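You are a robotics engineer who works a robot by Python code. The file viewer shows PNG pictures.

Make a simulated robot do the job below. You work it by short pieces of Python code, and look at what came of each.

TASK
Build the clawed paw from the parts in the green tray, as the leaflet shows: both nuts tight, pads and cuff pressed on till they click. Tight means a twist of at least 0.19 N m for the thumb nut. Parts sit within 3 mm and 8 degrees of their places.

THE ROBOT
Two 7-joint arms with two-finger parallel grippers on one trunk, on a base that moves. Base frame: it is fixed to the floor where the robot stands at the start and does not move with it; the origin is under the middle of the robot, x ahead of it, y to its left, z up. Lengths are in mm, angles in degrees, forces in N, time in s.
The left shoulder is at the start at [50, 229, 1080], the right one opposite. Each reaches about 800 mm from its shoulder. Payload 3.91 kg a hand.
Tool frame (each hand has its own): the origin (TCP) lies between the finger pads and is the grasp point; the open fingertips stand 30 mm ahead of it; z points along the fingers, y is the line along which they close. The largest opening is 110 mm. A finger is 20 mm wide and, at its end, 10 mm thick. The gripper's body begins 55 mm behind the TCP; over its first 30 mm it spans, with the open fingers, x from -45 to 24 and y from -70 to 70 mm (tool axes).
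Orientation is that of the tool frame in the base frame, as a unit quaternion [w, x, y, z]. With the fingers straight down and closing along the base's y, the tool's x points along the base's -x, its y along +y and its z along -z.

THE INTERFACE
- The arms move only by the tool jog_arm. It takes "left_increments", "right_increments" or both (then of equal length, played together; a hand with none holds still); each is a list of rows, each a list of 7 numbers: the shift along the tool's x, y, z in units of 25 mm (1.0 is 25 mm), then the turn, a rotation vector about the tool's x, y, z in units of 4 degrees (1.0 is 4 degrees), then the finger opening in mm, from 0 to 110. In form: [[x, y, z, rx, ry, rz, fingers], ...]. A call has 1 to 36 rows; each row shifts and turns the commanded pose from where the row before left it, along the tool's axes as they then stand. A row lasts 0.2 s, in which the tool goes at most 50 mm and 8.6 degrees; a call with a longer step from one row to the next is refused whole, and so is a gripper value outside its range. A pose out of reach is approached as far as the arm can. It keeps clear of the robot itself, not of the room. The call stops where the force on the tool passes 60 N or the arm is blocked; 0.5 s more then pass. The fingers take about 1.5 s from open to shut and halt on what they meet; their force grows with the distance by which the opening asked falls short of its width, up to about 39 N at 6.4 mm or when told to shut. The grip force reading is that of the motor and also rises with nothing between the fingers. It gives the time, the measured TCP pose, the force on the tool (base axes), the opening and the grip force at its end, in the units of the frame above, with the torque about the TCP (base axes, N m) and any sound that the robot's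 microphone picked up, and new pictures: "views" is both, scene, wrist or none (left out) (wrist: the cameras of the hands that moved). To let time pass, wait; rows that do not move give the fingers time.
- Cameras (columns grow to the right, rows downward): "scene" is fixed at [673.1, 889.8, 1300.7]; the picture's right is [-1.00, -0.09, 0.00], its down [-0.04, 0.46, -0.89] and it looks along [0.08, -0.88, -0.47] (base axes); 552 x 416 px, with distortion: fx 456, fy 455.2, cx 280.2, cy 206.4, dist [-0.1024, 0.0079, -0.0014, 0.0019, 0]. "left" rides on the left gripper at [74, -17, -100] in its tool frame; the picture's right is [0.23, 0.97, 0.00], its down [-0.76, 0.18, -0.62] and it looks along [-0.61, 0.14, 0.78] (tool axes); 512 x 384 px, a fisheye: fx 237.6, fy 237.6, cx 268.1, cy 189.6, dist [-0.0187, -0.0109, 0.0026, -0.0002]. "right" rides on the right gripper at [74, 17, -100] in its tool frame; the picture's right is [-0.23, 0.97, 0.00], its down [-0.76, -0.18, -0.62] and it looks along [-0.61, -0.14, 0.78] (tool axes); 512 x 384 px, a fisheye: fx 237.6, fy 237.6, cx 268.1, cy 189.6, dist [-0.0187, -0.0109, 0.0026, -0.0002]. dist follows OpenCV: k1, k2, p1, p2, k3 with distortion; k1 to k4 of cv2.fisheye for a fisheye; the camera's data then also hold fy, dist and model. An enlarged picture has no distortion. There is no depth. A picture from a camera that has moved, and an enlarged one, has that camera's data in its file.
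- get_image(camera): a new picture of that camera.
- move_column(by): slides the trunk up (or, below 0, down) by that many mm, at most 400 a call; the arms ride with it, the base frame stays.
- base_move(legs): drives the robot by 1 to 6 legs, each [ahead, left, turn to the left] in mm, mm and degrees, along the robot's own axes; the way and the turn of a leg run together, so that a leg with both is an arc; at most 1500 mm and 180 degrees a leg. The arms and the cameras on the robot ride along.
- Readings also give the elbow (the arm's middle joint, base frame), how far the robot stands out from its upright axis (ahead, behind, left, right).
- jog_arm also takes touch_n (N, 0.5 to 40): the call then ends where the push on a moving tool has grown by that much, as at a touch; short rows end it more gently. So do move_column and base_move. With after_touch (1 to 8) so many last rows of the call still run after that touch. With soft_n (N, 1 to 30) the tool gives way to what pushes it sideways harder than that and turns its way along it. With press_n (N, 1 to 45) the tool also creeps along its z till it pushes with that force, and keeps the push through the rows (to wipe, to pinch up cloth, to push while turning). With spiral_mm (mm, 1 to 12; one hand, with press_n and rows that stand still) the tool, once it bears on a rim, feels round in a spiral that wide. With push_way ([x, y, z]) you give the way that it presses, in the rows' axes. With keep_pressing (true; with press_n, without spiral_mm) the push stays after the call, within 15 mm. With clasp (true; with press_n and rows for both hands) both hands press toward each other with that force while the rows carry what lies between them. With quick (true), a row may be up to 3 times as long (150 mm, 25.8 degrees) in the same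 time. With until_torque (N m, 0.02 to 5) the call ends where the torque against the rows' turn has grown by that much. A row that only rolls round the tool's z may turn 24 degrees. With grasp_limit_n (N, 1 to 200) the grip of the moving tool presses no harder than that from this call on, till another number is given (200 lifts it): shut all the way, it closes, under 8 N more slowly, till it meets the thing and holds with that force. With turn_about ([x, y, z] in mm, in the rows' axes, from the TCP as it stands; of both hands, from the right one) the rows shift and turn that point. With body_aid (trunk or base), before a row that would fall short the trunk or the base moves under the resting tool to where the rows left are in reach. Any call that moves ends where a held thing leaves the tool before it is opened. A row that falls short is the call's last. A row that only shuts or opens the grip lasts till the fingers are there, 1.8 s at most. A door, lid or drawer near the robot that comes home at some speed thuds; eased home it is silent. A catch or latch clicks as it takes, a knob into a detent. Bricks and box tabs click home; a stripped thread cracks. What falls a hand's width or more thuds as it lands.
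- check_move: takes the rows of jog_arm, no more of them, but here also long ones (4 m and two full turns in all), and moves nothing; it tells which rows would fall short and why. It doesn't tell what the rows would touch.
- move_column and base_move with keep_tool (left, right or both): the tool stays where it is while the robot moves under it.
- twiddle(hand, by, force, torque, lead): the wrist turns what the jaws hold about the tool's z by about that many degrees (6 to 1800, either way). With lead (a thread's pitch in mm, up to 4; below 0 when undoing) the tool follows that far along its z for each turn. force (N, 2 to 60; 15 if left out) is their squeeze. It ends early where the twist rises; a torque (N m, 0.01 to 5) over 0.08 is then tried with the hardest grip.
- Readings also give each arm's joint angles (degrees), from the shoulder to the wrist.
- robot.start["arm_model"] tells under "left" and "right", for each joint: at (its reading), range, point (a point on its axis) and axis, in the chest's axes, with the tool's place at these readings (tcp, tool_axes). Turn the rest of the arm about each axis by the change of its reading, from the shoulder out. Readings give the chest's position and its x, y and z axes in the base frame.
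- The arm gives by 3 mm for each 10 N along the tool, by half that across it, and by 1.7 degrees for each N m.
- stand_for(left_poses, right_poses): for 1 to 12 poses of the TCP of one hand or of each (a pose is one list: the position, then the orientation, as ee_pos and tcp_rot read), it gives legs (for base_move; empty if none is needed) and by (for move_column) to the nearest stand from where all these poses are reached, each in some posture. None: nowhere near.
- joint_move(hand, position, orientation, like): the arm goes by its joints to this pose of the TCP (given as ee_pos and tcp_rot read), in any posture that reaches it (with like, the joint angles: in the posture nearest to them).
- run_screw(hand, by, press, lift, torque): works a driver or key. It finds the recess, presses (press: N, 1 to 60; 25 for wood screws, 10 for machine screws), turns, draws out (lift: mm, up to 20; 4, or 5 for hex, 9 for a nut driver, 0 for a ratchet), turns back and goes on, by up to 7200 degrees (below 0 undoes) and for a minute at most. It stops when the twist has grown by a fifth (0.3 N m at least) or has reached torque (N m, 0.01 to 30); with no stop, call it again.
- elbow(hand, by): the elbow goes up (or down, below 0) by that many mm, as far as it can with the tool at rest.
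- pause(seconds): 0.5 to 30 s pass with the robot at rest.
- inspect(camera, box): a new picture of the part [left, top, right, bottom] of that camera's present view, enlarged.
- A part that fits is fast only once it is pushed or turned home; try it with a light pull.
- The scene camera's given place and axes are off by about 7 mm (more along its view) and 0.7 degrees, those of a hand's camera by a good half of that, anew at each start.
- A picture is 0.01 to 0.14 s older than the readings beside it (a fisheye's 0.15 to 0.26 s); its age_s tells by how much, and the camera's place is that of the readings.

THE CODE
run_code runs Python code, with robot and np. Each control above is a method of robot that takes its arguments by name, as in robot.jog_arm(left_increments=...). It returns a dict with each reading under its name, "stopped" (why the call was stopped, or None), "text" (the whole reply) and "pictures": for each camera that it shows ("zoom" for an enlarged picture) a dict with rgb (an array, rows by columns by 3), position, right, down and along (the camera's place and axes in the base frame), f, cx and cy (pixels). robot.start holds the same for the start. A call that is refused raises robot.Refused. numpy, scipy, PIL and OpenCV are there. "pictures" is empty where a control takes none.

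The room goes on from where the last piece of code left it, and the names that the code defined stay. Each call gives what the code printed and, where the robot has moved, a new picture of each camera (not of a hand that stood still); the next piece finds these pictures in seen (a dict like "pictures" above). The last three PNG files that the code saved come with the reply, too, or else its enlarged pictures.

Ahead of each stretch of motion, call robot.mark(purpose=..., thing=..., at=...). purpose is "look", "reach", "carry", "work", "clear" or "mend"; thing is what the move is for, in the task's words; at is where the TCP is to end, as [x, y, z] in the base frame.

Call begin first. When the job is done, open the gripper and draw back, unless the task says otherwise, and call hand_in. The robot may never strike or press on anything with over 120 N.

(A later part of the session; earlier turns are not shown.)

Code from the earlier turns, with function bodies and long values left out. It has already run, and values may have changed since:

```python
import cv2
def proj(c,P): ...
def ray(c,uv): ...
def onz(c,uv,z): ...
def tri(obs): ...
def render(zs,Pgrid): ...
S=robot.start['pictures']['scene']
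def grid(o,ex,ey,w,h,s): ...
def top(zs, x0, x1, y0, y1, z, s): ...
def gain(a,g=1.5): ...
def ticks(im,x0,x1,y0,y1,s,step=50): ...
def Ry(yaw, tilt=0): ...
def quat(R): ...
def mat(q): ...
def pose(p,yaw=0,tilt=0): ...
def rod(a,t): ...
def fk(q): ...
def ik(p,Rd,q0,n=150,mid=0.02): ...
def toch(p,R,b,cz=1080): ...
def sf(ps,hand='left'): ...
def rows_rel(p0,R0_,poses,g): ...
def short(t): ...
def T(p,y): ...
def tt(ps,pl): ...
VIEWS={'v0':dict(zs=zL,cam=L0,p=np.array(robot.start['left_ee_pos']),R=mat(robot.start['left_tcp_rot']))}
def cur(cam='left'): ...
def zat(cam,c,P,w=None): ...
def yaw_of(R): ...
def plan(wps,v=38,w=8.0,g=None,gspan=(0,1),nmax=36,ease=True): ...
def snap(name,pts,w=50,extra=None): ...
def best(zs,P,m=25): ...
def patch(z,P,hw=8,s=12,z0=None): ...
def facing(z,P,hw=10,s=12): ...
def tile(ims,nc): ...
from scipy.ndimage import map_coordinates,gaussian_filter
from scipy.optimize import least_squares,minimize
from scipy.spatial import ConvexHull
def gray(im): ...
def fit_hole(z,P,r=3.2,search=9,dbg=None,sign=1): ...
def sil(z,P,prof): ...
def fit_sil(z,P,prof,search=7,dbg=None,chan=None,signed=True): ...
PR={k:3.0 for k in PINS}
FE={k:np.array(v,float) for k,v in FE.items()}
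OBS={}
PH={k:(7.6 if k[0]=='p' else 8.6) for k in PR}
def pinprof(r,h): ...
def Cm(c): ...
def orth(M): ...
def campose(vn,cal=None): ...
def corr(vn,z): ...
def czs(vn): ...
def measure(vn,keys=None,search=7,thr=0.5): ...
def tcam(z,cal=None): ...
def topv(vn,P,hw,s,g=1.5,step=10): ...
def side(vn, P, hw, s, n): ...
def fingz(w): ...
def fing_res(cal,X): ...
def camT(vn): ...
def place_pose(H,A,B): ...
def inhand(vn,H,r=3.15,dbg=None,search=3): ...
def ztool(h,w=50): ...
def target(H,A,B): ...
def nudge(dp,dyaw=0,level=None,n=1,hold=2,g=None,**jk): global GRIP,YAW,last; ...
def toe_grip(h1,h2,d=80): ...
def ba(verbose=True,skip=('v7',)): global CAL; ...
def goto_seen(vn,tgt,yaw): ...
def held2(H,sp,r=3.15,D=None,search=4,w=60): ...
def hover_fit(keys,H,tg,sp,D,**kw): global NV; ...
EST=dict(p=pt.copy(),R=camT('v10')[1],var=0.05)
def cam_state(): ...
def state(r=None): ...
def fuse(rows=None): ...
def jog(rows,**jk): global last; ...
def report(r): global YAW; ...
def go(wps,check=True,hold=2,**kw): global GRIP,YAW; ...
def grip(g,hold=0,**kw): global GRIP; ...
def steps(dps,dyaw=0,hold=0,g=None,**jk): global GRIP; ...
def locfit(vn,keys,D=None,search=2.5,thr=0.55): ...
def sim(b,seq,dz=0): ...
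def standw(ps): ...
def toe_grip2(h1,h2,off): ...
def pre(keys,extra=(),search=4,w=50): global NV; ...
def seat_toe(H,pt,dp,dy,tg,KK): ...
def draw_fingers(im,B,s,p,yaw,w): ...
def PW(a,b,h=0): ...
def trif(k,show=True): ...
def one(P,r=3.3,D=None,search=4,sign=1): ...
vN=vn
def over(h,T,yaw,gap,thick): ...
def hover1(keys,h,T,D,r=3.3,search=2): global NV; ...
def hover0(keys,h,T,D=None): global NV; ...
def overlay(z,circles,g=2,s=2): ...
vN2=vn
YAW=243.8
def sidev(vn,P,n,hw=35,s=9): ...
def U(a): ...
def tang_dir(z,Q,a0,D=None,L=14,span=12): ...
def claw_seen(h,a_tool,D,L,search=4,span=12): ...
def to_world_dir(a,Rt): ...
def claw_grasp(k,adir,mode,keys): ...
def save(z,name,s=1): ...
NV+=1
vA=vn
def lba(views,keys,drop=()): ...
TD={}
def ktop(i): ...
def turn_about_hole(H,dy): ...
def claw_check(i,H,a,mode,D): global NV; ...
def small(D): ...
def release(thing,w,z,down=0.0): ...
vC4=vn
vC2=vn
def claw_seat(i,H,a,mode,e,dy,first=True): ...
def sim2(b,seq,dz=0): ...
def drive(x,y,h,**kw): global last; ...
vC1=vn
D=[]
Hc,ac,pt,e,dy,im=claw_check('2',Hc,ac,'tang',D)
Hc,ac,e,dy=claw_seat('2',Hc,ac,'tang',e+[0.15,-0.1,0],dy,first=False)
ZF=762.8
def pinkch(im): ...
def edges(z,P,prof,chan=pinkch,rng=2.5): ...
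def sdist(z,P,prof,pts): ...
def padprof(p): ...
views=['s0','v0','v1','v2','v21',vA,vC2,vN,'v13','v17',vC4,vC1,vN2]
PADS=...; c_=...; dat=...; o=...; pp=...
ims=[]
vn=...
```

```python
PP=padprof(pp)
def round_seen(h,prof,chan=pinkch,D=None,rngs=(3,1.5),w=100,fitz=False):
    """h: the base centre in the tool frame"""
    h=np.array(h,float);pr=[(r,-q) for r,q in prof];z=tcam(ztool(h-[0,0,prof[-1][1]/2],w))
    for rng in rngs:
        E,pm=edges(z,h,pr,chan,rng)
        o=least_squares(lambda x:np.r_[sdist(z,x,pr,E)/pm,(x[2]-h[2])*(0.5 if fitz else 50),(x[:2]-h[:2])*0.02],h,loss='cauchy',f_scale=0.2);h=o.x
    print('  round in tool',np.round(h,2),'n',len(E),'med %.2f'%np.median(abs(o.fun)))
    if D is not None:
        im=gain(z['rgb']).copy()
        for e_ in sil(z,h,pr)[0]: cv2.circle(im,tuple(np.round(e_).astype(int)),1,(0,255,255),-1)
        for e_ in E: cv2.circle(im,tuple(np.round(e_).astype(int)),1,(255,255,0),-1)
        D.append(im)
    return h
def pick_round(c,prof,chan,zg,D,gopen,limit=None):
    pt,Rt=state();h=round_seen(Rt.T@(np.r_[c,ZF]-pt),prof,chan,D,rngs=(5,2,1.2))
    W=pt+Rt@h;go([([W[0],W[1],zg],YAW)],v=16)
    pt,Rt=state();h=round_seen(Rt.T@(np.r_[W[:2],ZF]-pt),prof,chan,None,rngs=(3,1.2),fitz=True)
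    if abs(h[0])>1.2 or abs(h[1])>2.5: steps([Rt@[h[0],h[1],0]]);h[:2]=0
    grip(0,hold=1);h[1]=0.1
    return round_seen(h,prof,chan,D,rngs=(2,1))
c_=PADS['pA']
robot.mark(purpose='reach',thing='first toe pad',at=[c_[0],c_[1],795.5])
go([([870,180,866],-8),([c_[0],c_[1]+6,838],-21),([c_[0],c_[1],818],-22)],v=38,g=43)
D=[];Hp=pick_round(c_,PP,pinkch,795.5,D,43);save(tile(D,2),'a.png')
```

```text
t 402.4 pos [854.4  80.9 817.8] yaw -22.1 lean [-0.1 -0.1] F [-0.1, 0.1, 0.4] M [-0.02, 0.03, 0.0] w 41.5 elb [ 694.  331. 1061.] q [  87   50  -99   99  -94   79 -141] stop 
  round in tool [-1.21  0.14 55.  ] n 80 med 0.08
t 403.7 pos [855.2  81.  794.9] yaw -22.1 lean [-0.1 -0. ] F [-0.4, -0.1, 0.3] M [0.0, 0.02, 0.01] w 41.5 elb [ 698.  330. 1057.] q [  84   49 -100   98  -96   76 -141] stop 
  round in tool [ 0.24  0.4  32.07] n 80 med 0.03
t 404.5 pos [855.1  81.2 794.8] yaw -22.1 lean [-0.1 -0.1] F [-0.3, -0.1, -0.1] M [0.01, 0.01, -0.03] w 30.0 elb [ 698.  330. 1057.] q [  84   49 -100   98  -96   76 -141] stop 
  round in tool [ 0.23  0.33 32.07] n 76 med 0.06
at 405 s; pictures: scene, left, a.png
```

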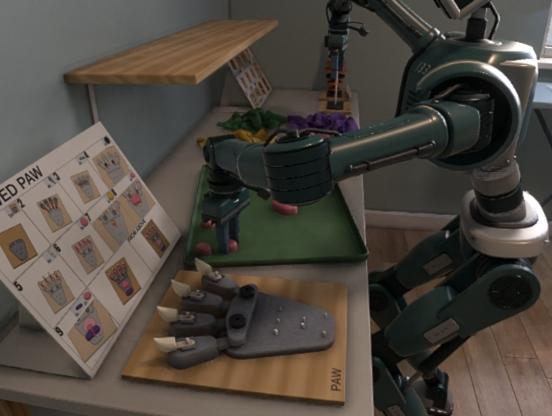

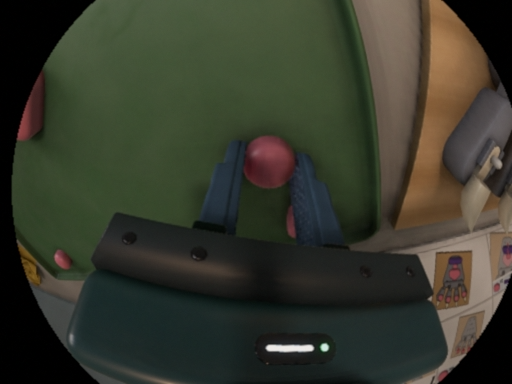

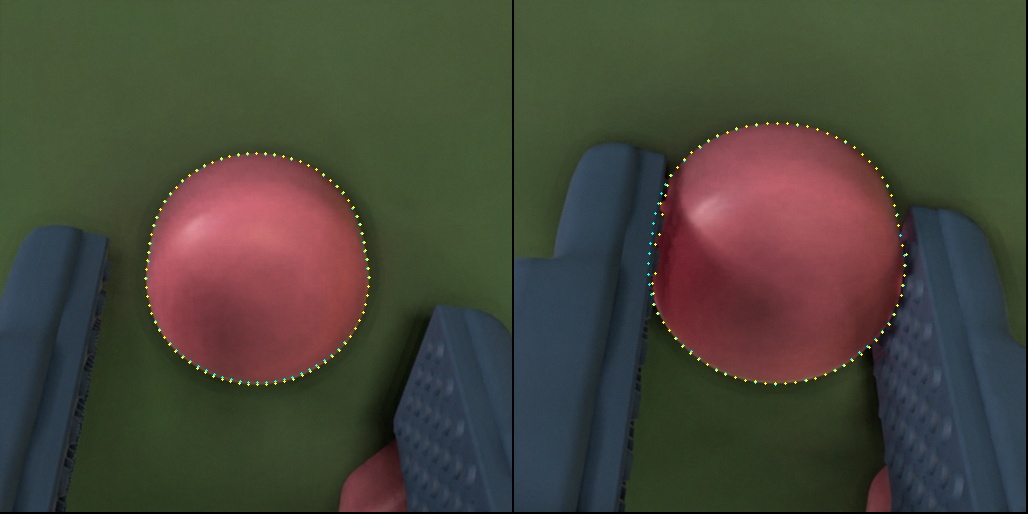

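```python
for i in '1234': FE['q'+i]=ktop(i)-[0,0,4.2];PR['q'+i]=3.0;PH['q'+i]=8.4
def measure(vn,keys=None,search=7,thr=0.5):
    dbg=[];zs=czs(vn)
    for k in keys or FE:
        z=best(zs,FE[k])
        if z is None: continue
        if k in PADPOS:
            h=FE[k]-[0,0,7]
            for rng in (3,1.2):
                E,pm=edges(z,h,PP,pinkch,rng)
                if len(E)<30:break
                o=least_squares(lambda x:sdist(z,np.r_[x,h[2]],PP,E)/pm,h[:2],loss='cauchy',f_scale=0.2);h[:2]=o.x
            Q=h+[0,0,7];ok=len(E)>=50 and np.median(abs(o.fun))<0.2;txt='%d'%len(E);dbg.append(cv2.resize(gain(z['rgb']),(110,110),interpolation=cv2.INTER_AREA))
        elif k in PR: Q,q=fit_sil(z,FE[k],pinprof(PR[k],PH[k]),search,dbg,signed=k[0]!='q');ok=q>(thr if k[0]!='q' else 0.55);txt='%.2f'%q
        else: Q,r_,q=fit_hole(z,FE[k],3.1 if k[0]!='n' else 3.3,search,dbg);ok=q<0.07 and 2.7<r_<3.6;txt='%.1f %.2f'%(r_,q)
        d_=Cm(z).T@(Q-z['position']);d_/=np.linalg.norm(d_)
        if ok: OBS[vn,k]=d_
        else: OBS.pop((vn,k),None)
        col=(0,255,0) if ok else (255,0,0)
        cv2.putText(dbg[-1],vn+k,(1,10),0,0.4,col);cv2.putText(dbg[-1],txt,(1,106),0,0.4,col)
    return dbg
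PADPOS=[]
def hover0(keys,h,T,D=None,search=3):
    global NV
    vn='v%d'%NV;NV+=1
    c=cur('left');p,R=state();VIEWS[vn]=dict(zs=[zat('left',c,FE[k],90 if k in PADPOS else 50) for k in keys],cam=c,p=p,R=R)
    locfit(vn,keys,D,search=search);pt,Rt=camT(vn);e=np.array(T)-(pt+Rt@h)
    if sum((vn,k) in OBS for k in keys) in(1,2): EST['p']=0.8*pt+0.2*EST['p']
    print('  tool',np.round(pt,2),'lean',np.round(Rt[:2,2]*57.3,2),'err',np.round(e,2));return pt,e
def scene_pad(T,h,prof,chan=pinkch):
    pt,Rt=state();W=pt+Rt@h;zs=corr('s0',zat('scene',S,W+[0,0,3]))
    return overlay(zs,[(T,1.7),(W,prof[0][0])],g=1.6,s=1.3)
y=TD['4']+2;tp=over(Hp,ktop('4'),y,7.5,0);p,_=state()
robot.mark(purpose='carry',thing='first toe pad',at=[tp[0],tp[1],834.6])
go([([p[0]-1,p[1]+4,832],YAW),([tp[0]-3,tp[1]-35,862],y),([tp[0]-1,tp[1]-2,860],y),(tp,y)],v=34)
KK=['nR','nL','q3','q2','q1','mR'];D=[];pt,e=hover0(KK,Hp,ktop('4'),D)
save(small(D),'a.png');save(scene_pad(ktop('4'),Hp,PP),'b.png')
```

```text
t 406.8 pos [848.5 233.1 851.8] yaw -24.8 lean [0.1 0.1] F [0.4, 0.5, 0.0] M [0.01, -0.01, -0.02] w 30.1 elb [ 608.  414. 1079.] q [  92   72  -99  102  -91   83 -163] stop 
  view v54 5 [ 0.1   0.52 -0.61 -0.    0.04  0.05] max res 0.18
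  tool [848.66 232.46 852.85] lean [0.16 0.18] err [-0.44  1.5  -9.64]
at 407 s; pictures: scene, left, a.png, b.png
```

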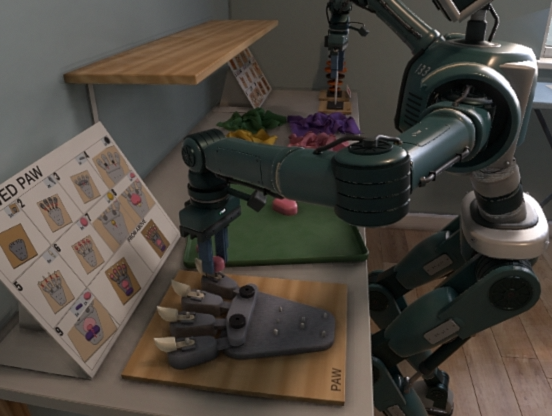

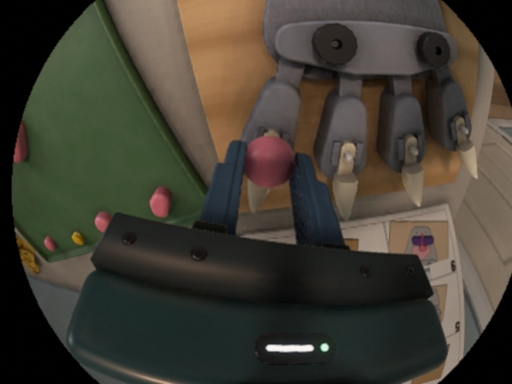

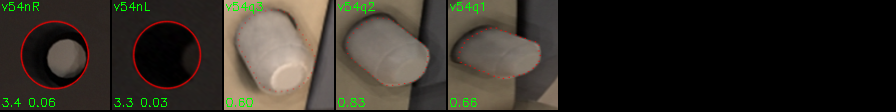

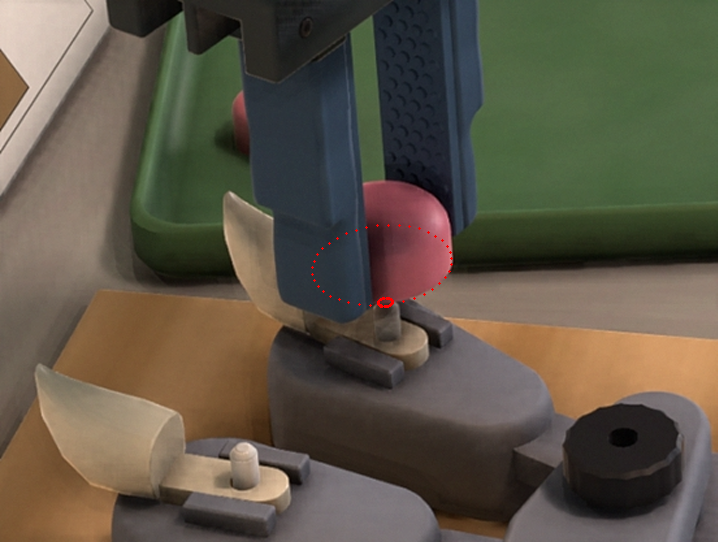

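```python
steps([[e[0],e[1]*0.9,-3],[0,0,e[2]+3+1.8]],hold=2)
pt,e=hover0(KK,Hp,ktop('4'))
if np.hypot(*e[:2])<1.0:
    robot.mark(purpose='work',thing='first toe pad',at=[848.3,234.3,834.6])
    steps([[e[0]*.6,e[1]*.6,-0.4]]+[[0,0,-1.5]]*8,touch_n=6)
    last=robot.pause(seconds=0.5);print(last['left_mean force']);pt,e=hover0(KK,Hp,ktop('4'))
save(scene_pad(ktop('4'),Hp,PP),'b.png')
```

```text
t 407.7 pos [848.3 233.8 845.1] yaw -24.8 lean [0.1 0.1] F [0.0, -0.9, 0.4] M [0.01, 0.03, -0.03] w 30.1 elb [ 612.  416. 1077.] q [  91   72  -99  101  -92   82 -163] stop 
  view v55 5 [-0.45  0.4  -0.49  0.01  0.04  0.07] max res 0.18
  tool [848.6  233.88 844.86] lean [0.16 0.2 ] err [-0.38  0.07 -1.66]
t 409.8 pos [848.2 233.7 832.7] yaw -24.9 lean [0.2 0.1] F [2.5, 0.7, 3.2] M [-0.03, 0.02, 0.01] w 30.1 elb [ 613.  415. 1081.] q [  89   72 -100  101  -92   79 -163] stop 
    ['heard: snap']
[2.69, 0.98, 3.27]
  view v56 5 [0.26 0.3  0.77 0.03 0.03 0.03] max res 0.15
  tool [848.35 233.78 834.03] lean [0.29 0.04] err [-0.2   0.27  9.17]
at 410 s; pictures: scene, left, b.png
```

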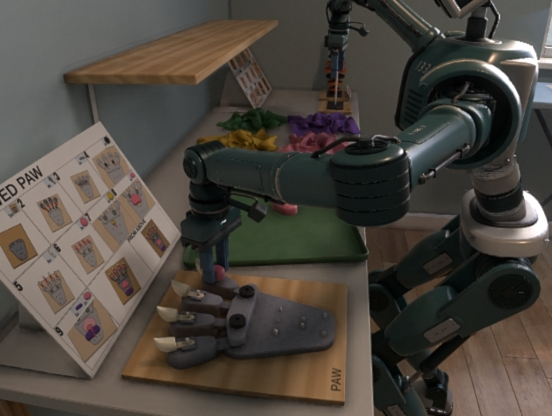

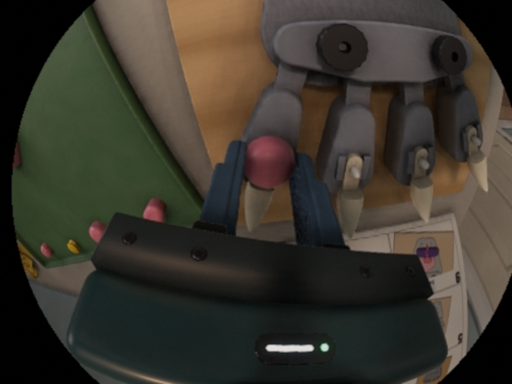

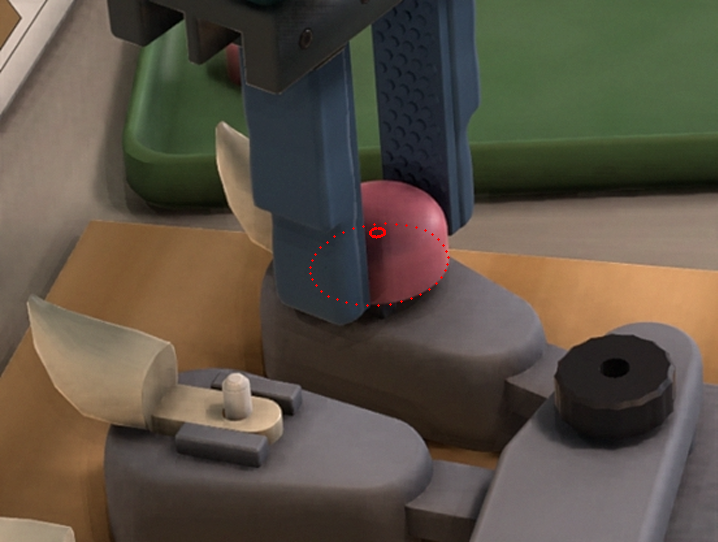

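```python
def mf(): return np.array(last['left_mean force']) if 'left_mean force' in last else np.array(last['left_contact_force'])
steps([[0,0,-1.0],[0,0,-0.8]],hold=3);f1=mf();print('press',f1)
dz=(f1[2]+2.5)*0.3
steps([[0,0,dz/2]]*2,hold=3);print('pull',mf(),dz)
pt,e=hover0(KK,Hp,ktop('4'))
save(scene_pad(ktop('4'),Hp,PP),'b.png')
```

```text
t 411.4 pos [848.3 233.7 832.4] yaw -24.9 lean [0.3 0.1] F [1.9, 0.1, 6.6] M [-0.02, 0.01, 0.01] w 30.1 elb [ 613.  415. 1081.] q [  89   72 -100  101  -92   79 -164] stop 
press [ 1.46 -0.51  6.09]
t 412.5 pos [848.2 233.6 834.7] yaw -24.9 lean [0.2 0. ] F [0.8, -2.4, 2.7] M [-0.11, -0.03, 0.0] w 29.8 elb [ 613.  415. 1081.] q [  89   72 -100  101  -92   79 -164] stop 
pull [ 0.15 -2.36  2.27] 2.577
  view v57 4 [-0.22  0.32  1.13  0.05  0.02 -0.01] max res 0.18
  tool [848.14 233.87 834.36] lean [ 0.22 -0.16] err [0.04 0.29 8.84]
at 413 s; pictures: scene, b.png
```

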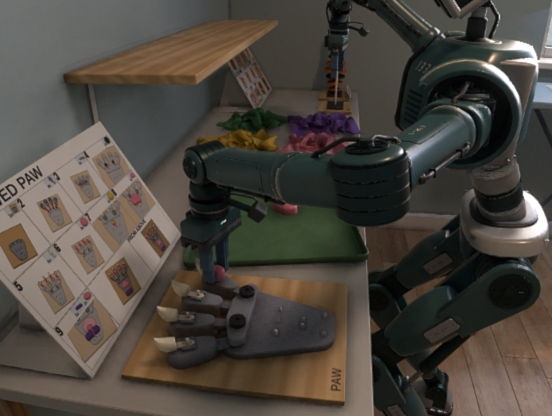

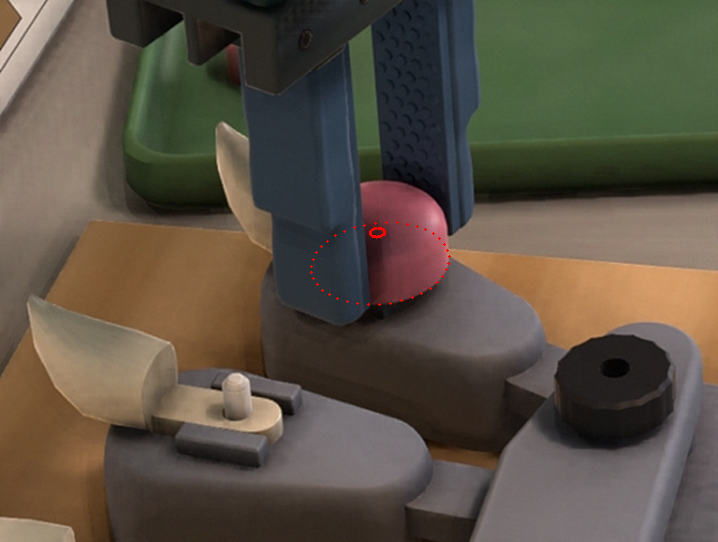

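```python
steps([[0,0,1.5]]*2,hold=3);print('pull',mf())
pt,e=hover0(KK,Hp,ktop('4'))
save(scene_pad(ktop('4'),Hp,PP),'b.png')
```

```text
t 413.6 pos [848.1 233.8 836.7] yaw -24.9 lean [ 0.2 -0.1] F [4.1, -2.0, -3.2] M [-0.12, -0.11, -0.03] w 29.9 elb [ 609.  414. 1080.] q [  89   72 -100  101  -92   80 -163] stop 
pull [ 3.66 -1.8  -3.39]
  view v58 4 [-0.27  0.31  1.12  0.04  0.02 -0.  ] max res 0.19
  tool [848.04 233.86 834.45] lean [ 0.3  -0.13] err [0.1  0.28 8.76]
at 414 s; pictures: scene, b.png
```

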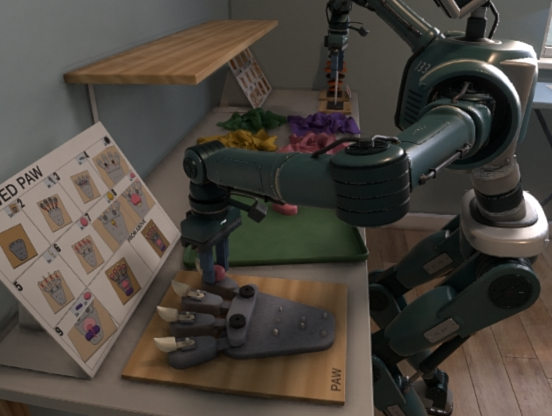

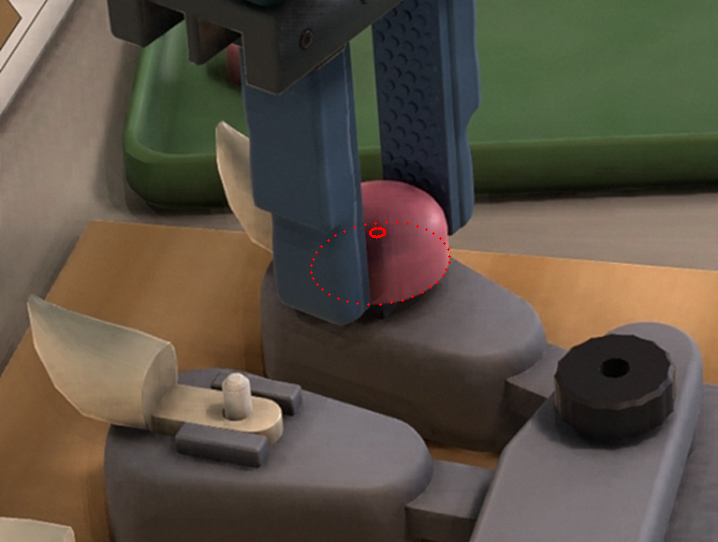

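```python
def let_go(thing,w,z,down=1.8):
    p,_=state();robot.mark(purpose='clear',thing=thing,at=[p[0],p[1],z])
    steps([[0,0,-down]],g=w);grip(w);go([([p[0],p[1],z],YAW)],v=28,hold=0,ease=False)
let_go('first toe pad',39,868)
FE['P4']=np.r_[FE['k4'][:2],802.4+7];PADPOS.append('P4')
c_=PADS['pB']
robot.mark(purpose='reach',thing='second toe pad',at=[c_[0],c_[1],795.5])
go([([880,120,852],-16),([c_[0]-3,c_[1]+10,828],-9),([c_[0],c_[1],816],-8)],v=38,g=42)
D=[];Hp=pick_round(c_,PP,pinkch,795.5,D,42)
y=TD['3']+2;tp=over(Hp,ktop('3'),y,7,0);p,_=state()
robot.mark(purpose='carry',thing='second toe pad',at=[tp[0],tp[1],834.6])
go([([p[0]-3,p[1]+3,826],YAW),([875,130,858],y),([tp[0]-4,tp[1]-30,870],y),([tp[0]-1,tp[1]-2,862],y),(tp,y)],v=36)
KK=['nR','nL','q2','q1','P4'];D2=[];pt,e=hover0(KK,Hp,ktop('3'),D2)
save(tile([cv2.resize(d,(220,220)) for d in D]+D2,8),'a.png');save(scene_pad(ktop('3'),Hp,PP),'b.png')
```

```text
t 414.3 pos [847.9 233.9 832.9] yaw -24.9 lean [ 0.3 -0.1] F [0.0, 0.6, 0.1] M [0.0, -0.02, 0.01] w 39.4 elb [ 613.  417. 1081.] q [  89   72 -100  101  -93   79 -163] stop 
t 414.6 pos [847.7 234.  833.2] yaw -24.9 lean [ 0.3 -0.1] F [0.5, -0.8, -0.3] M [0.01, 0.01, 0.01] w 39.4 elb [ 612.  414. 1079.] q [  89   72 -100  101  -93   80 -163] stop 
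t 415.5 pos [848.2 234.  868.4] yaw -24.9 lean [-0.1  0.2] F [-0.2, 0.1, -0.1] M [0.01, 0.0, 0.0] w 39.4 elb [ 612.  414. 1088.] q [  92   72  -97  102  -90   85 -163] stop 
t 417.8 pos [922.8 -12.5 815.7] yaw -7.8 lean [-0.2  0.1] F [-0.5, -0.8, -0.1] M [0.01, -0.01, 0.01] w 41.8 elb [ 744.  223. 1059.] q [  86   28  -97   72  -91   80 -132] stop 
  round in tool [ 0.37  1.02 52.88] n 80 med 0.05
t 419.1 pos [923.1 -10.7 795.6] yaw -7.7 lean [-0.1  0.1] F [-0.7, -0.1, 0.2] M [0.01, 0.01, -0.01] w 41.8 elb [ 743.  219. 1048.] q [  84   27  -98   71  -92   78 -132] stop 
  round in tool [ 0.37 -1.4  32.86] n 80 med 0.03
t 420.1 pos [923.6 -10.7 795.5] yaw -7.7 lean [-0.   0.1] F [0.7, 0.6, -0.4] M [-0.02, 0.03, -0.02] w 30.4 elb [ 741.  221. 1050.] q [  84   27  -98   71  -92   78 -132] stop 
  round in tool [-3.000e-02  2.700e-01  3.286e+01] n 80 med 0.07
t 423.0 pos [867.7 289.7 851.1] yaw -7.9 lean [0. 0.] F [0.7, 0.3, -0.3] M [-0.03, -0.03, 0.0] w 30.4 elb [ 598.  425. 1079.] q [  90   75  -98   93  -90   83 -158] stop 
  view v59 5 [-0.38  0.34 -0.26 -0.    0.01  0.06] max res 0.12
  tool [867.75 289.63 850.92] lean [0.06 0.01] err [ 0.13  0.32 -6.97]
at 423 s; pictures: scene, left, a.png, b.png
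```

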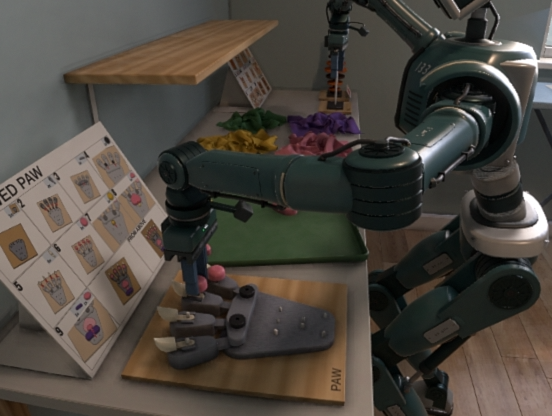

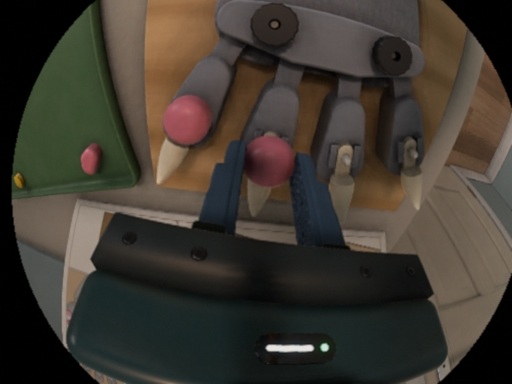

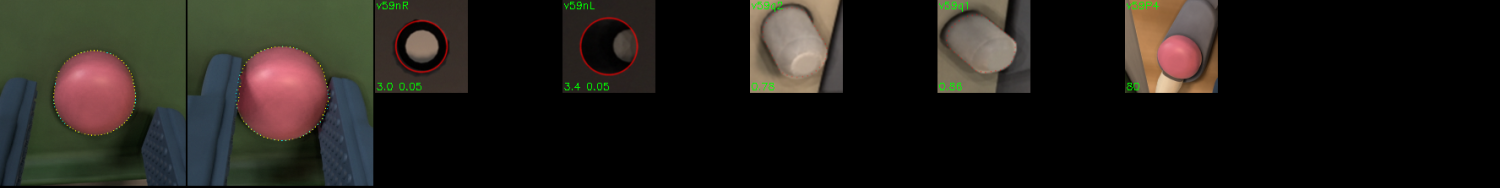

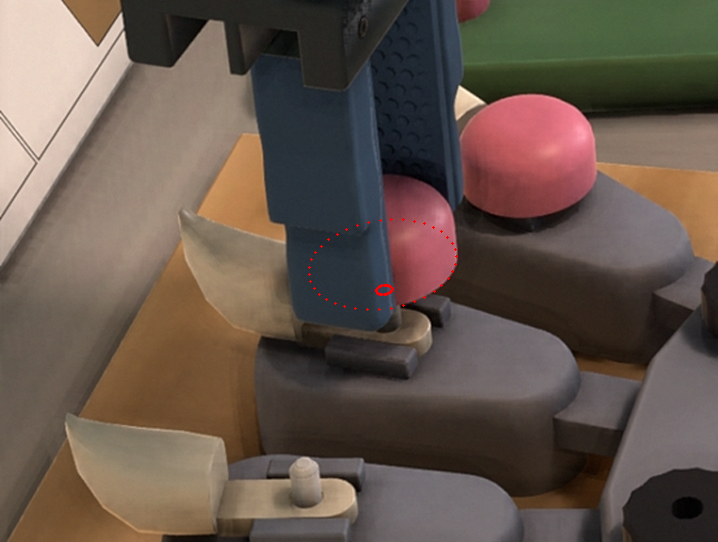

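```python
def pull_test(target=-2.3,k=1.8):
    tot=0
    for it in range(2):
        f=mf()[2]
        if f<target*0.6: break
        dz=min((f-target)/k,5.5);tot+=dz;steps([[0,0,dz/2]]*2,hold=3)
    print('  pull',mf(),'raised %.1f'%tot);return mf()[2]
def pad_press(i,H,e,KK,thing):
    T=ktop(i);steps([[e[0]*.8,e[1]*.8,-2],[0,0,e[2]+2+1.8]],hold=2)
    pt,e=hover0(KK,H,T)
    if np.hypot(*e[:2])>1.0: print('not pressed');return e
    robot.mark(purpose='work',thing=thing,at=[T[0],T[1],802.4+H[2]])
    d=e[2]-8.8-3.2
    steps([[e[0]*.6,e[1]*.6,-0.4]]+[[0,0,(d+0.4)/9]]*9,hold=3,touch_n=14)
    snapped='snap' in last['text'] or 'click' in last['text'];print('  pressed',mf(),snapped)
    if snapped and not last['stopped']: pull_test()
    pt,e=hover0(KK,H,T);return e
e=pad_press('3',Hp,e,KK,'second toe pad');save(scene_pad(ktop('3'),Hp,PP),'b.png')
```

```text
t 423.9 pos [868.  290.2 845.8] yaw -7.8 lean [0.1 0. ] F [-0.4, 0.1, -0.1] M [0.0, -0.01, -0.03] w 30.4 elb [ 597.  423. 1080.] q [  90   74  -98   93  -91   82 -158] stop 
  view v60 5 [-1.28 -0.16 -0.24 -0.01  0.03  0.03] max res 0.11
  tool [868.09 290.94 845.98] lean [0.09 0.05] err [-0.22 -1.01 -2.02]
not pressed
at 424 s; pictures: scene, left, b.png
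```

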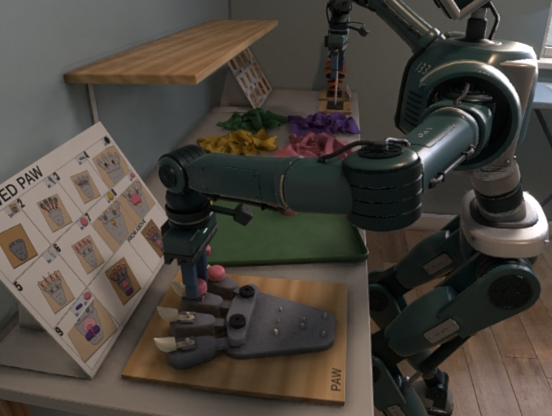

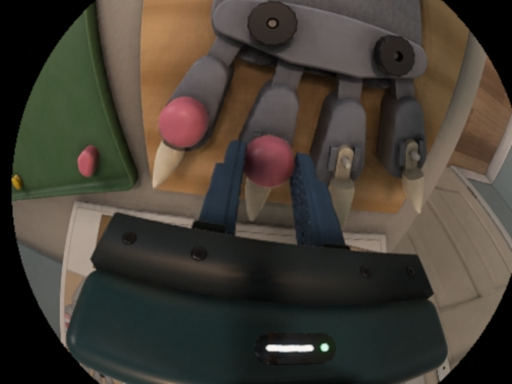

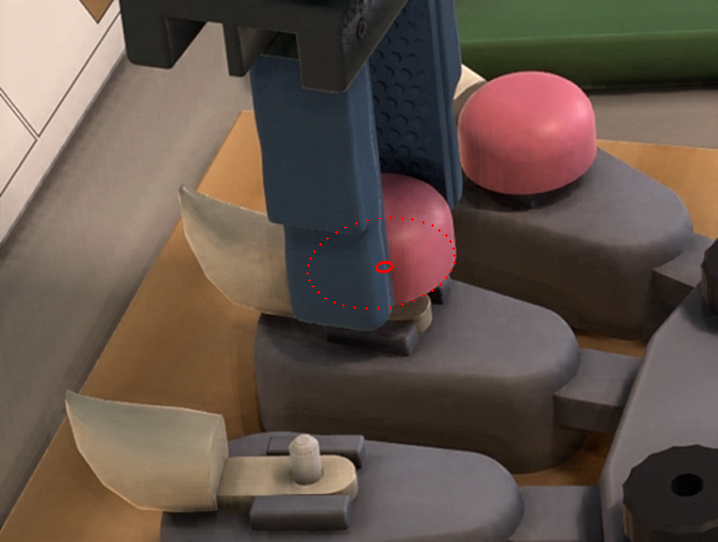

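```python
def pad_press(i,H,e,KK,thing,first=True):
    T=ktop(i)
    if first:
        steps([[e[0]*.8,e[1]*.8,-2],[0,0,e[2]+2+1.8]],hold=2);pt,e=hover0(KK,H,T)
    if np.hypot(*e[:2])>1.5: print('not pressed');return e
    robot.mark(purpose='work',thing=thing,at=[T[0],T[1],802.4+H[2]])
    d=e[2]-8.8-3.2
    steps([[e[0]*.7,e[1]*.7,-0.4]]+[[0,0,(d+0.4)/9]]*9,hold=3,touch_n=14)
    snapped='snap' in last['text'] or 'click' in last['text'];print('  pressed',mf(),snapped)
    if snapped and not last['stopped']: pull_test()
    pt,e=hover0(KK,H,T);return e
e=pad_press('3',Hp,e,KK,'second toe pad',first=False);save(scene_pad(ktop('3'),Hp,PP),'b.png')
```

```text
t 426.7 pos [867.9 290.1 832.7] yaw -7.8 lean [0.1 0.1] F [-0.6, 2.2, 6.0] M [0.08, 0.0, -0.01] w 30.4 elb [ 602.  420. 1078.] q [  88   74  -98   92  -91   80 -158] stop 
    ['heard: snap']
  pressed [-0.92  1.97  5.44] True
t 427.8 pos [867.9 290.1 836.3] yaw -7.8 lean [0.1 0.1] F [-0.8, -1.0, -2.3] M [0.05, -0.05, 0.01] w 30.4 elb [ 604.  423. 1077.] q [  88   74  -98   92  -91   80 -158] stop 
  pull [ 0.08 -0.77 -2.27] raised 4.3
  view v61 5 [-0.01 -0.15  0.46 -0.02  0.01  0.07] max res 0.18
  tool [868.08 289.9  834.96] lean [0.21 0.14] err [-0.29 -0.02  9.  ]
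at 428 s; pictures: scene, left, b.png
```

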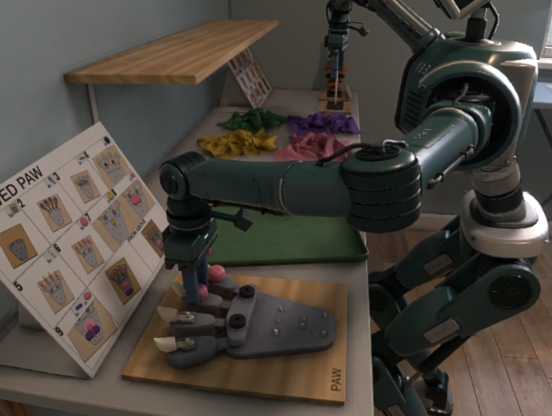

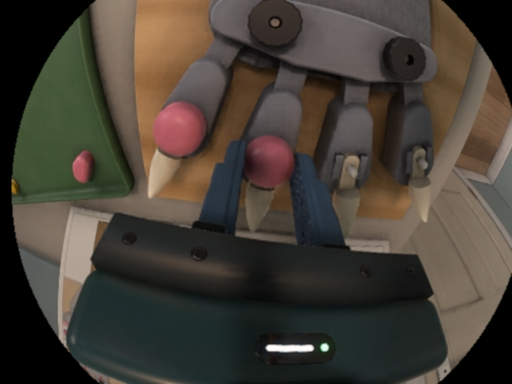

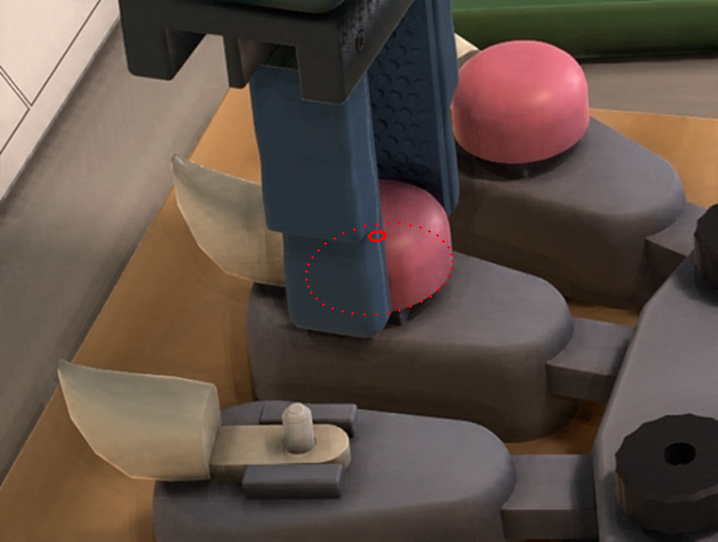

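```python
let_go('second toe pad',39,868,1.3)
FE['P3']=np.r_[FE['k3'][:2],802.3+7];PADPOS.append('P3')
c_=PADS['pD']
robot.mark(purpose='reach',thing='third toe pad',at=[c_[0],c_[1],795.5])
go([([790,50,862],-42),([c_[0]+10,c_[1]+22,834],-73),([c_[0],c_[1],818],-76)],v=40,g=42)
vn,D=pre(['P4'],[(745,-105,780),(745,-80,780),(745,-130,780),(670,-255,780),(670,-290,780),(670,-330,780)],w=80);vPD=vn
D=[];pt,Rt=state();h=round_seen(Rt.T@(np.r_[c_,ZF]-pt),PP,pinkch,D,rngs=(5,2,1.2))
B=(610,800,-360,-50);im=ticks(gain(top(czs(vn)+[corr(vn,tcam_) for tcam_ in [VIEWS[vn]['cam']]],*B,770,3.5),1.7),*B,3.5,20);draw_fingers(im,B,3.5,np.r_[c_,0],-76,42);save(im,'a.png')
```

```text
t 428.4 pos [868.1 289.9 833.8] yaw -7.8 lean [0.2 0.1] F [-1.2, 0.2, 0.4] M [0.0, 0.02, -0.03] w 39.4 elb [ 604.  423. 1077.] q [  88   74  -98   92  -91   80 -158] stop 
t 428.7 pos [868.  290.  833.9] yaw -7.8 lean [0.2 0.1] F [-0.1, 0.2, 0.6] M [0.01, 0.01, 0.03] w 39.4 elb [ 604.  423. 1077.] q [  88   74  -98   92  -91   80 -158] stop 
t 429.7 pos [867.6 290.1 868.4] yaw -7.8 lean [-0.  -0.2] F [-0.4, 0.4, -0.4] M [0.01, 0.04, -0.01] w 39.4 elb [ 595.  422. 1079.] q [  91   75  -95   93  -90   86 -158] stop 
t 433.4 pos [ 668.7 -212.6  818.1] yaw -76.2 lean [0. 0.] F [0.1, 0.0, -0.5] M [0.01, -0.01, 0.03] w 41.8 elb [ 740.   78. 1054.] q [  86    0  -99   96  -95   81 -148] stop 
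  round in tool [-1.3   3.91 55.33] n 80 med 0.11
at 433 s; pictures: scene, left, a.png
```

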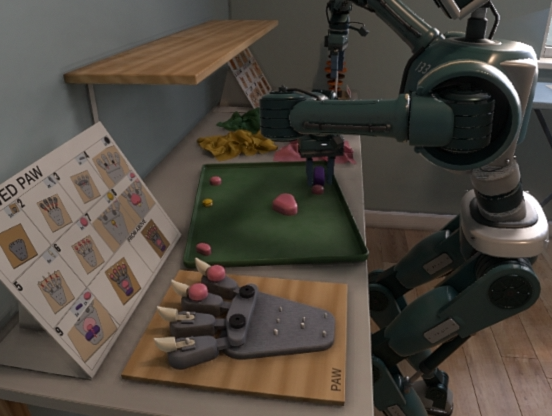

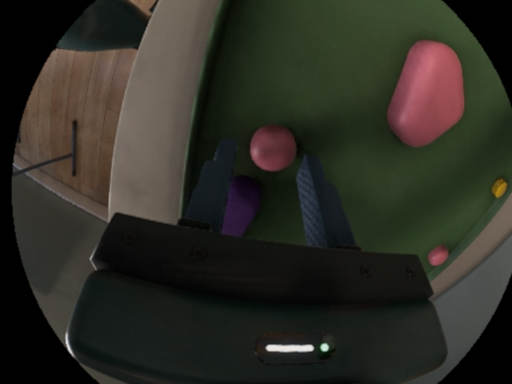

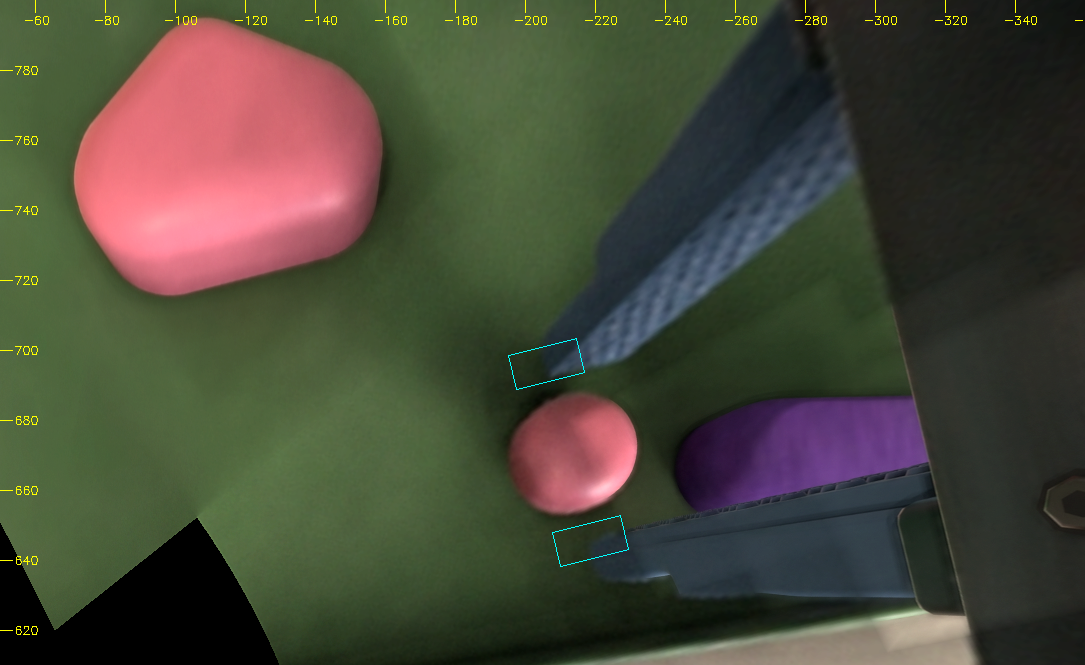

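```python
D=[];Hp=pick_round(c_,PP,pinkch,795.5,D,42)
y=TD['2']+2;tp=over(Hp,ktop('2'),y,7,0);p,_=state()
robot.mark(purpose='carry',thing='third toe pad',at=[tp[0],tp[1],834.6])
go([([p[0]+3,p[1]+4,828],YAW+1),([770,60,862],-35),([tp[0]-18,tp[1]-40,874],y-2),([tp[0]-2,tp[1]-2,864],y),(tp,y)],v=40)
KK=['nR','nL','q1','P4','P3'];D2=[];pt,e=hover0(KK,Hp,ktop('2'),D2)
save(tile([cv2.resize(d,(220,220)) for d in D]+D2,8),'a.png');save(scene_pad(ktop('2'),Hp,PP),'b.png')
```

```text
round in tool [-1.3   3.91 55.33] n 80 med 0.10
t 434.7 pos [ 672.7 -213.3  795.7] yaw -76.2 lean [-0.  0.] F [-0.8, -0.2, -0.7] M [0.01, 0.02, 0.01] w 41.8 elb [ 739.   76. 1043.] q [  84    0 -101   94  -97   79 -150] stop 
  round in tool [ 0.84 -0.89 32.67] n 75 med 0.04
t 435.5 pos [ 672.6 -213.5  795.8] yaw -76.3 lean [-0.  0.] F [0.2, -0.3, -0.3] M [0.0, 0.0, 0.01] w 30.4 elb [ 739.   76. 1043.] q [  84    0 -101   94  -97   79 -150] stop 
  round in tool [ 0.81  0.1  32.67] n 74 med 0.04
t 439.6 pos [872.  348.2 850.2] yaw 7.4 lean [-0.1 -0.1] F [0.2, -0.4, -0.3] M [0.01, -0.03, -0.01] w 30.4 elb [ 585.  430. 1079.] q [  91   78 -100   85  -89   82 -153] stop 
  view v63 4 [-1.12  0.48 -0.78 -0.    0.02  0.07] max res 0.15
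  tool [872.28 348.43 849.31] lean [-0.23 -0.26] err [-0.68 -0.83 -5.61]
at 440 s; pictures: scene, left, a.png, b.png
```

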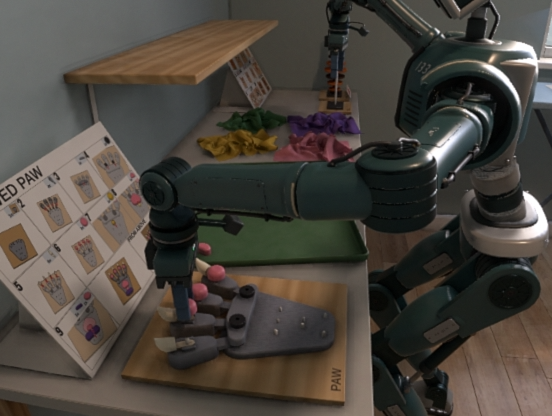

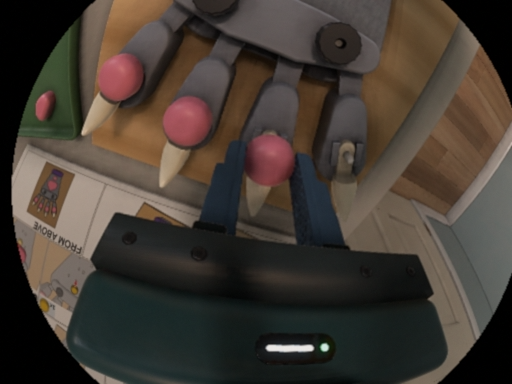

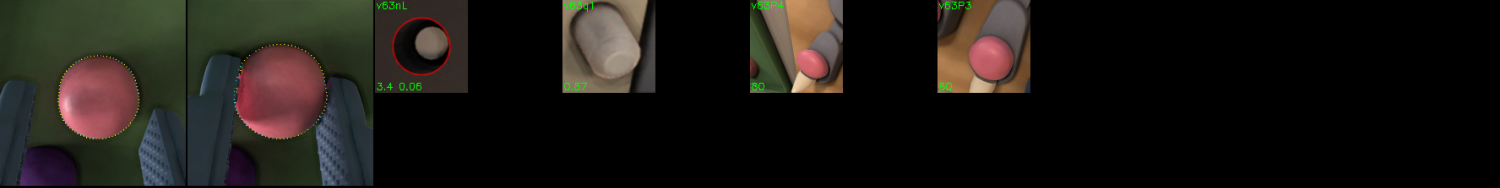

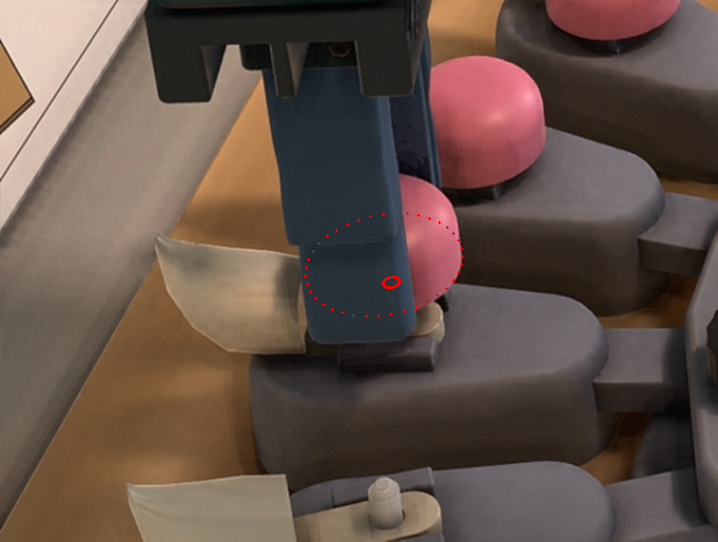

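```python
e=pad_press('2',Hp,e,KK,'third toe pad');save(scene_pad(ktop('2'),Hp,PP),'b.png')
```

```text
t 440.5 pos [871.6 347.7 845.6] yaw 7.5 lean [-0.2 -0.2] F [0.7, -0.5, 0.3] M [0.03, 0.01, 0.01] w 30.4 elb [ 587.  432. 1084.] q [  91   78 -100   86  -89   82 -153] stop 
  view v64 4 [ 0.39  0.76 -0.11 -0.   -0.    0.07] max res 0.15
  tool [871.38 348.34 846.22] lean [-0.19 -0.26] err [ 0.19 -0.73 -2.52]
t 443.3 pos [871.4 347.7 832.7] yaw 7.5 lean [-0.2 -0.2] F [-1.1, 0.8, 9.0] M [0.08, 0.06, -0.01] w 30.4 elb [ 586.  428. 1076.] q [  90   77 -100   85  -89   80 -153] stop 
    ['heard: snap']
  pressed [-1.71  1.07  8.5 ] True
t 444.4 pos [871.4 347.5 837.3] yaw 7.5 lean [-0.2 -0.1] F [-0.4, 1.6, -3.0] M [0.06, -0.02, -0.04] w 30.4 elb [ 586.  428. 1076.] q [  90   77 -100   85  -89   80 -153] stop 
  pull [ 0.29  1.81 -1.73] raised 5.5
  view v65 4 [ 0.44  0.45  0.55 -0.02  0.    0.03] max res 0.16
  tool [871.55 347.23 835.46] lean [-0.18  0.07] err [0.01 0.18 8.24]
at 444 s; pictures: scene, left, b.png
```

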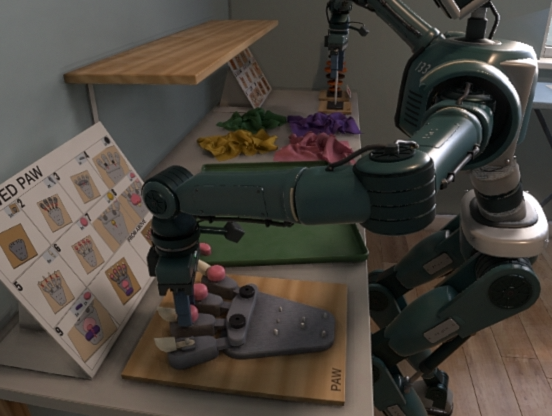

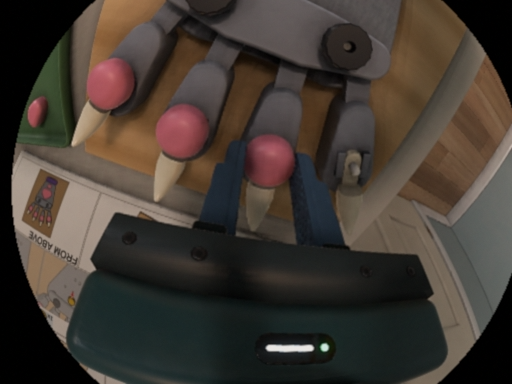

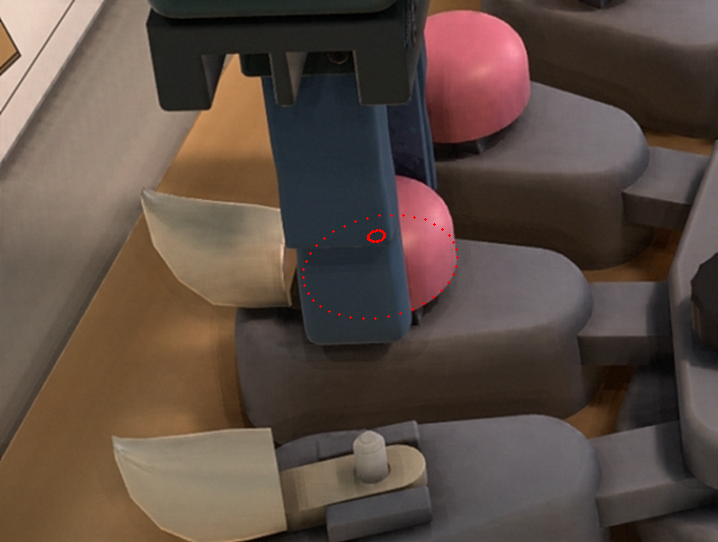

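```python
let_go('third toe pad',39,868,1.2)
FE['P2']=np.r_[FE['k2'][:2],802.3+7];PADPOS.append('P2')
c_=PADS['pC'];GB=(350,-105,-27)
print(sim(GB,[([860,-80,842],0),([955,-246,795],7),([870,100,860],15),([856,405,834],24),([945,-113,795],7),([800,150,860],50),([728,325,820],87)]))
print(sim(GB,[([820,0,860],50),([670,-295,797],90),([800,0,860],90),([760,250,870],90),([652,329,860],87),([652,329,817],87)]))
zs=corr('s0',zat('scene',S,ktop('3'),130));save(overlay(zs,[(np.r_[FE['k'+i][:2],802.4],16) for i in '234']+[(np.r_[FE['k'+i][:2],816.7],13.5) for i in '234'],g=1.6,s=2),'a.png')
```

```text
t 445.0 pos [871.5 347.2 834.4] yaw 7.5 lean [-0.2 -0. ] F [-0.3, 1.0, 0.5] M [-0.01, 0.02, -0.02] w 39.2 elb [ 586.  428. 1076.] q [  90   77 -100   85  -89   80 -153] stop 
t 445.3 pos [871.5 347.2 834.4] yaw 7.5 lean [-0.2 -0. ] F [0.0, 0.1, 0.1] M [0.01, 0.0, 0.0] w 39.2 elb [ 586.  428. 1076.] q [  90   77 -100   85  -89   80 -153] stop 
t 446.1 pos [871.2 347.4 868.8] yaw 7.5 lean [ 0.2 -0. ] F [-0.3, 0.6, 0.6] M [0.01, -0.02, -0.03] w 39.2 elb [ 585.  434. 1082.] q [  92   78  -97   87  -89   85 -152] stop 
every row is in reach /13
every row is in reach /10
at 446 s; pictures: scene, left, a.png
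```

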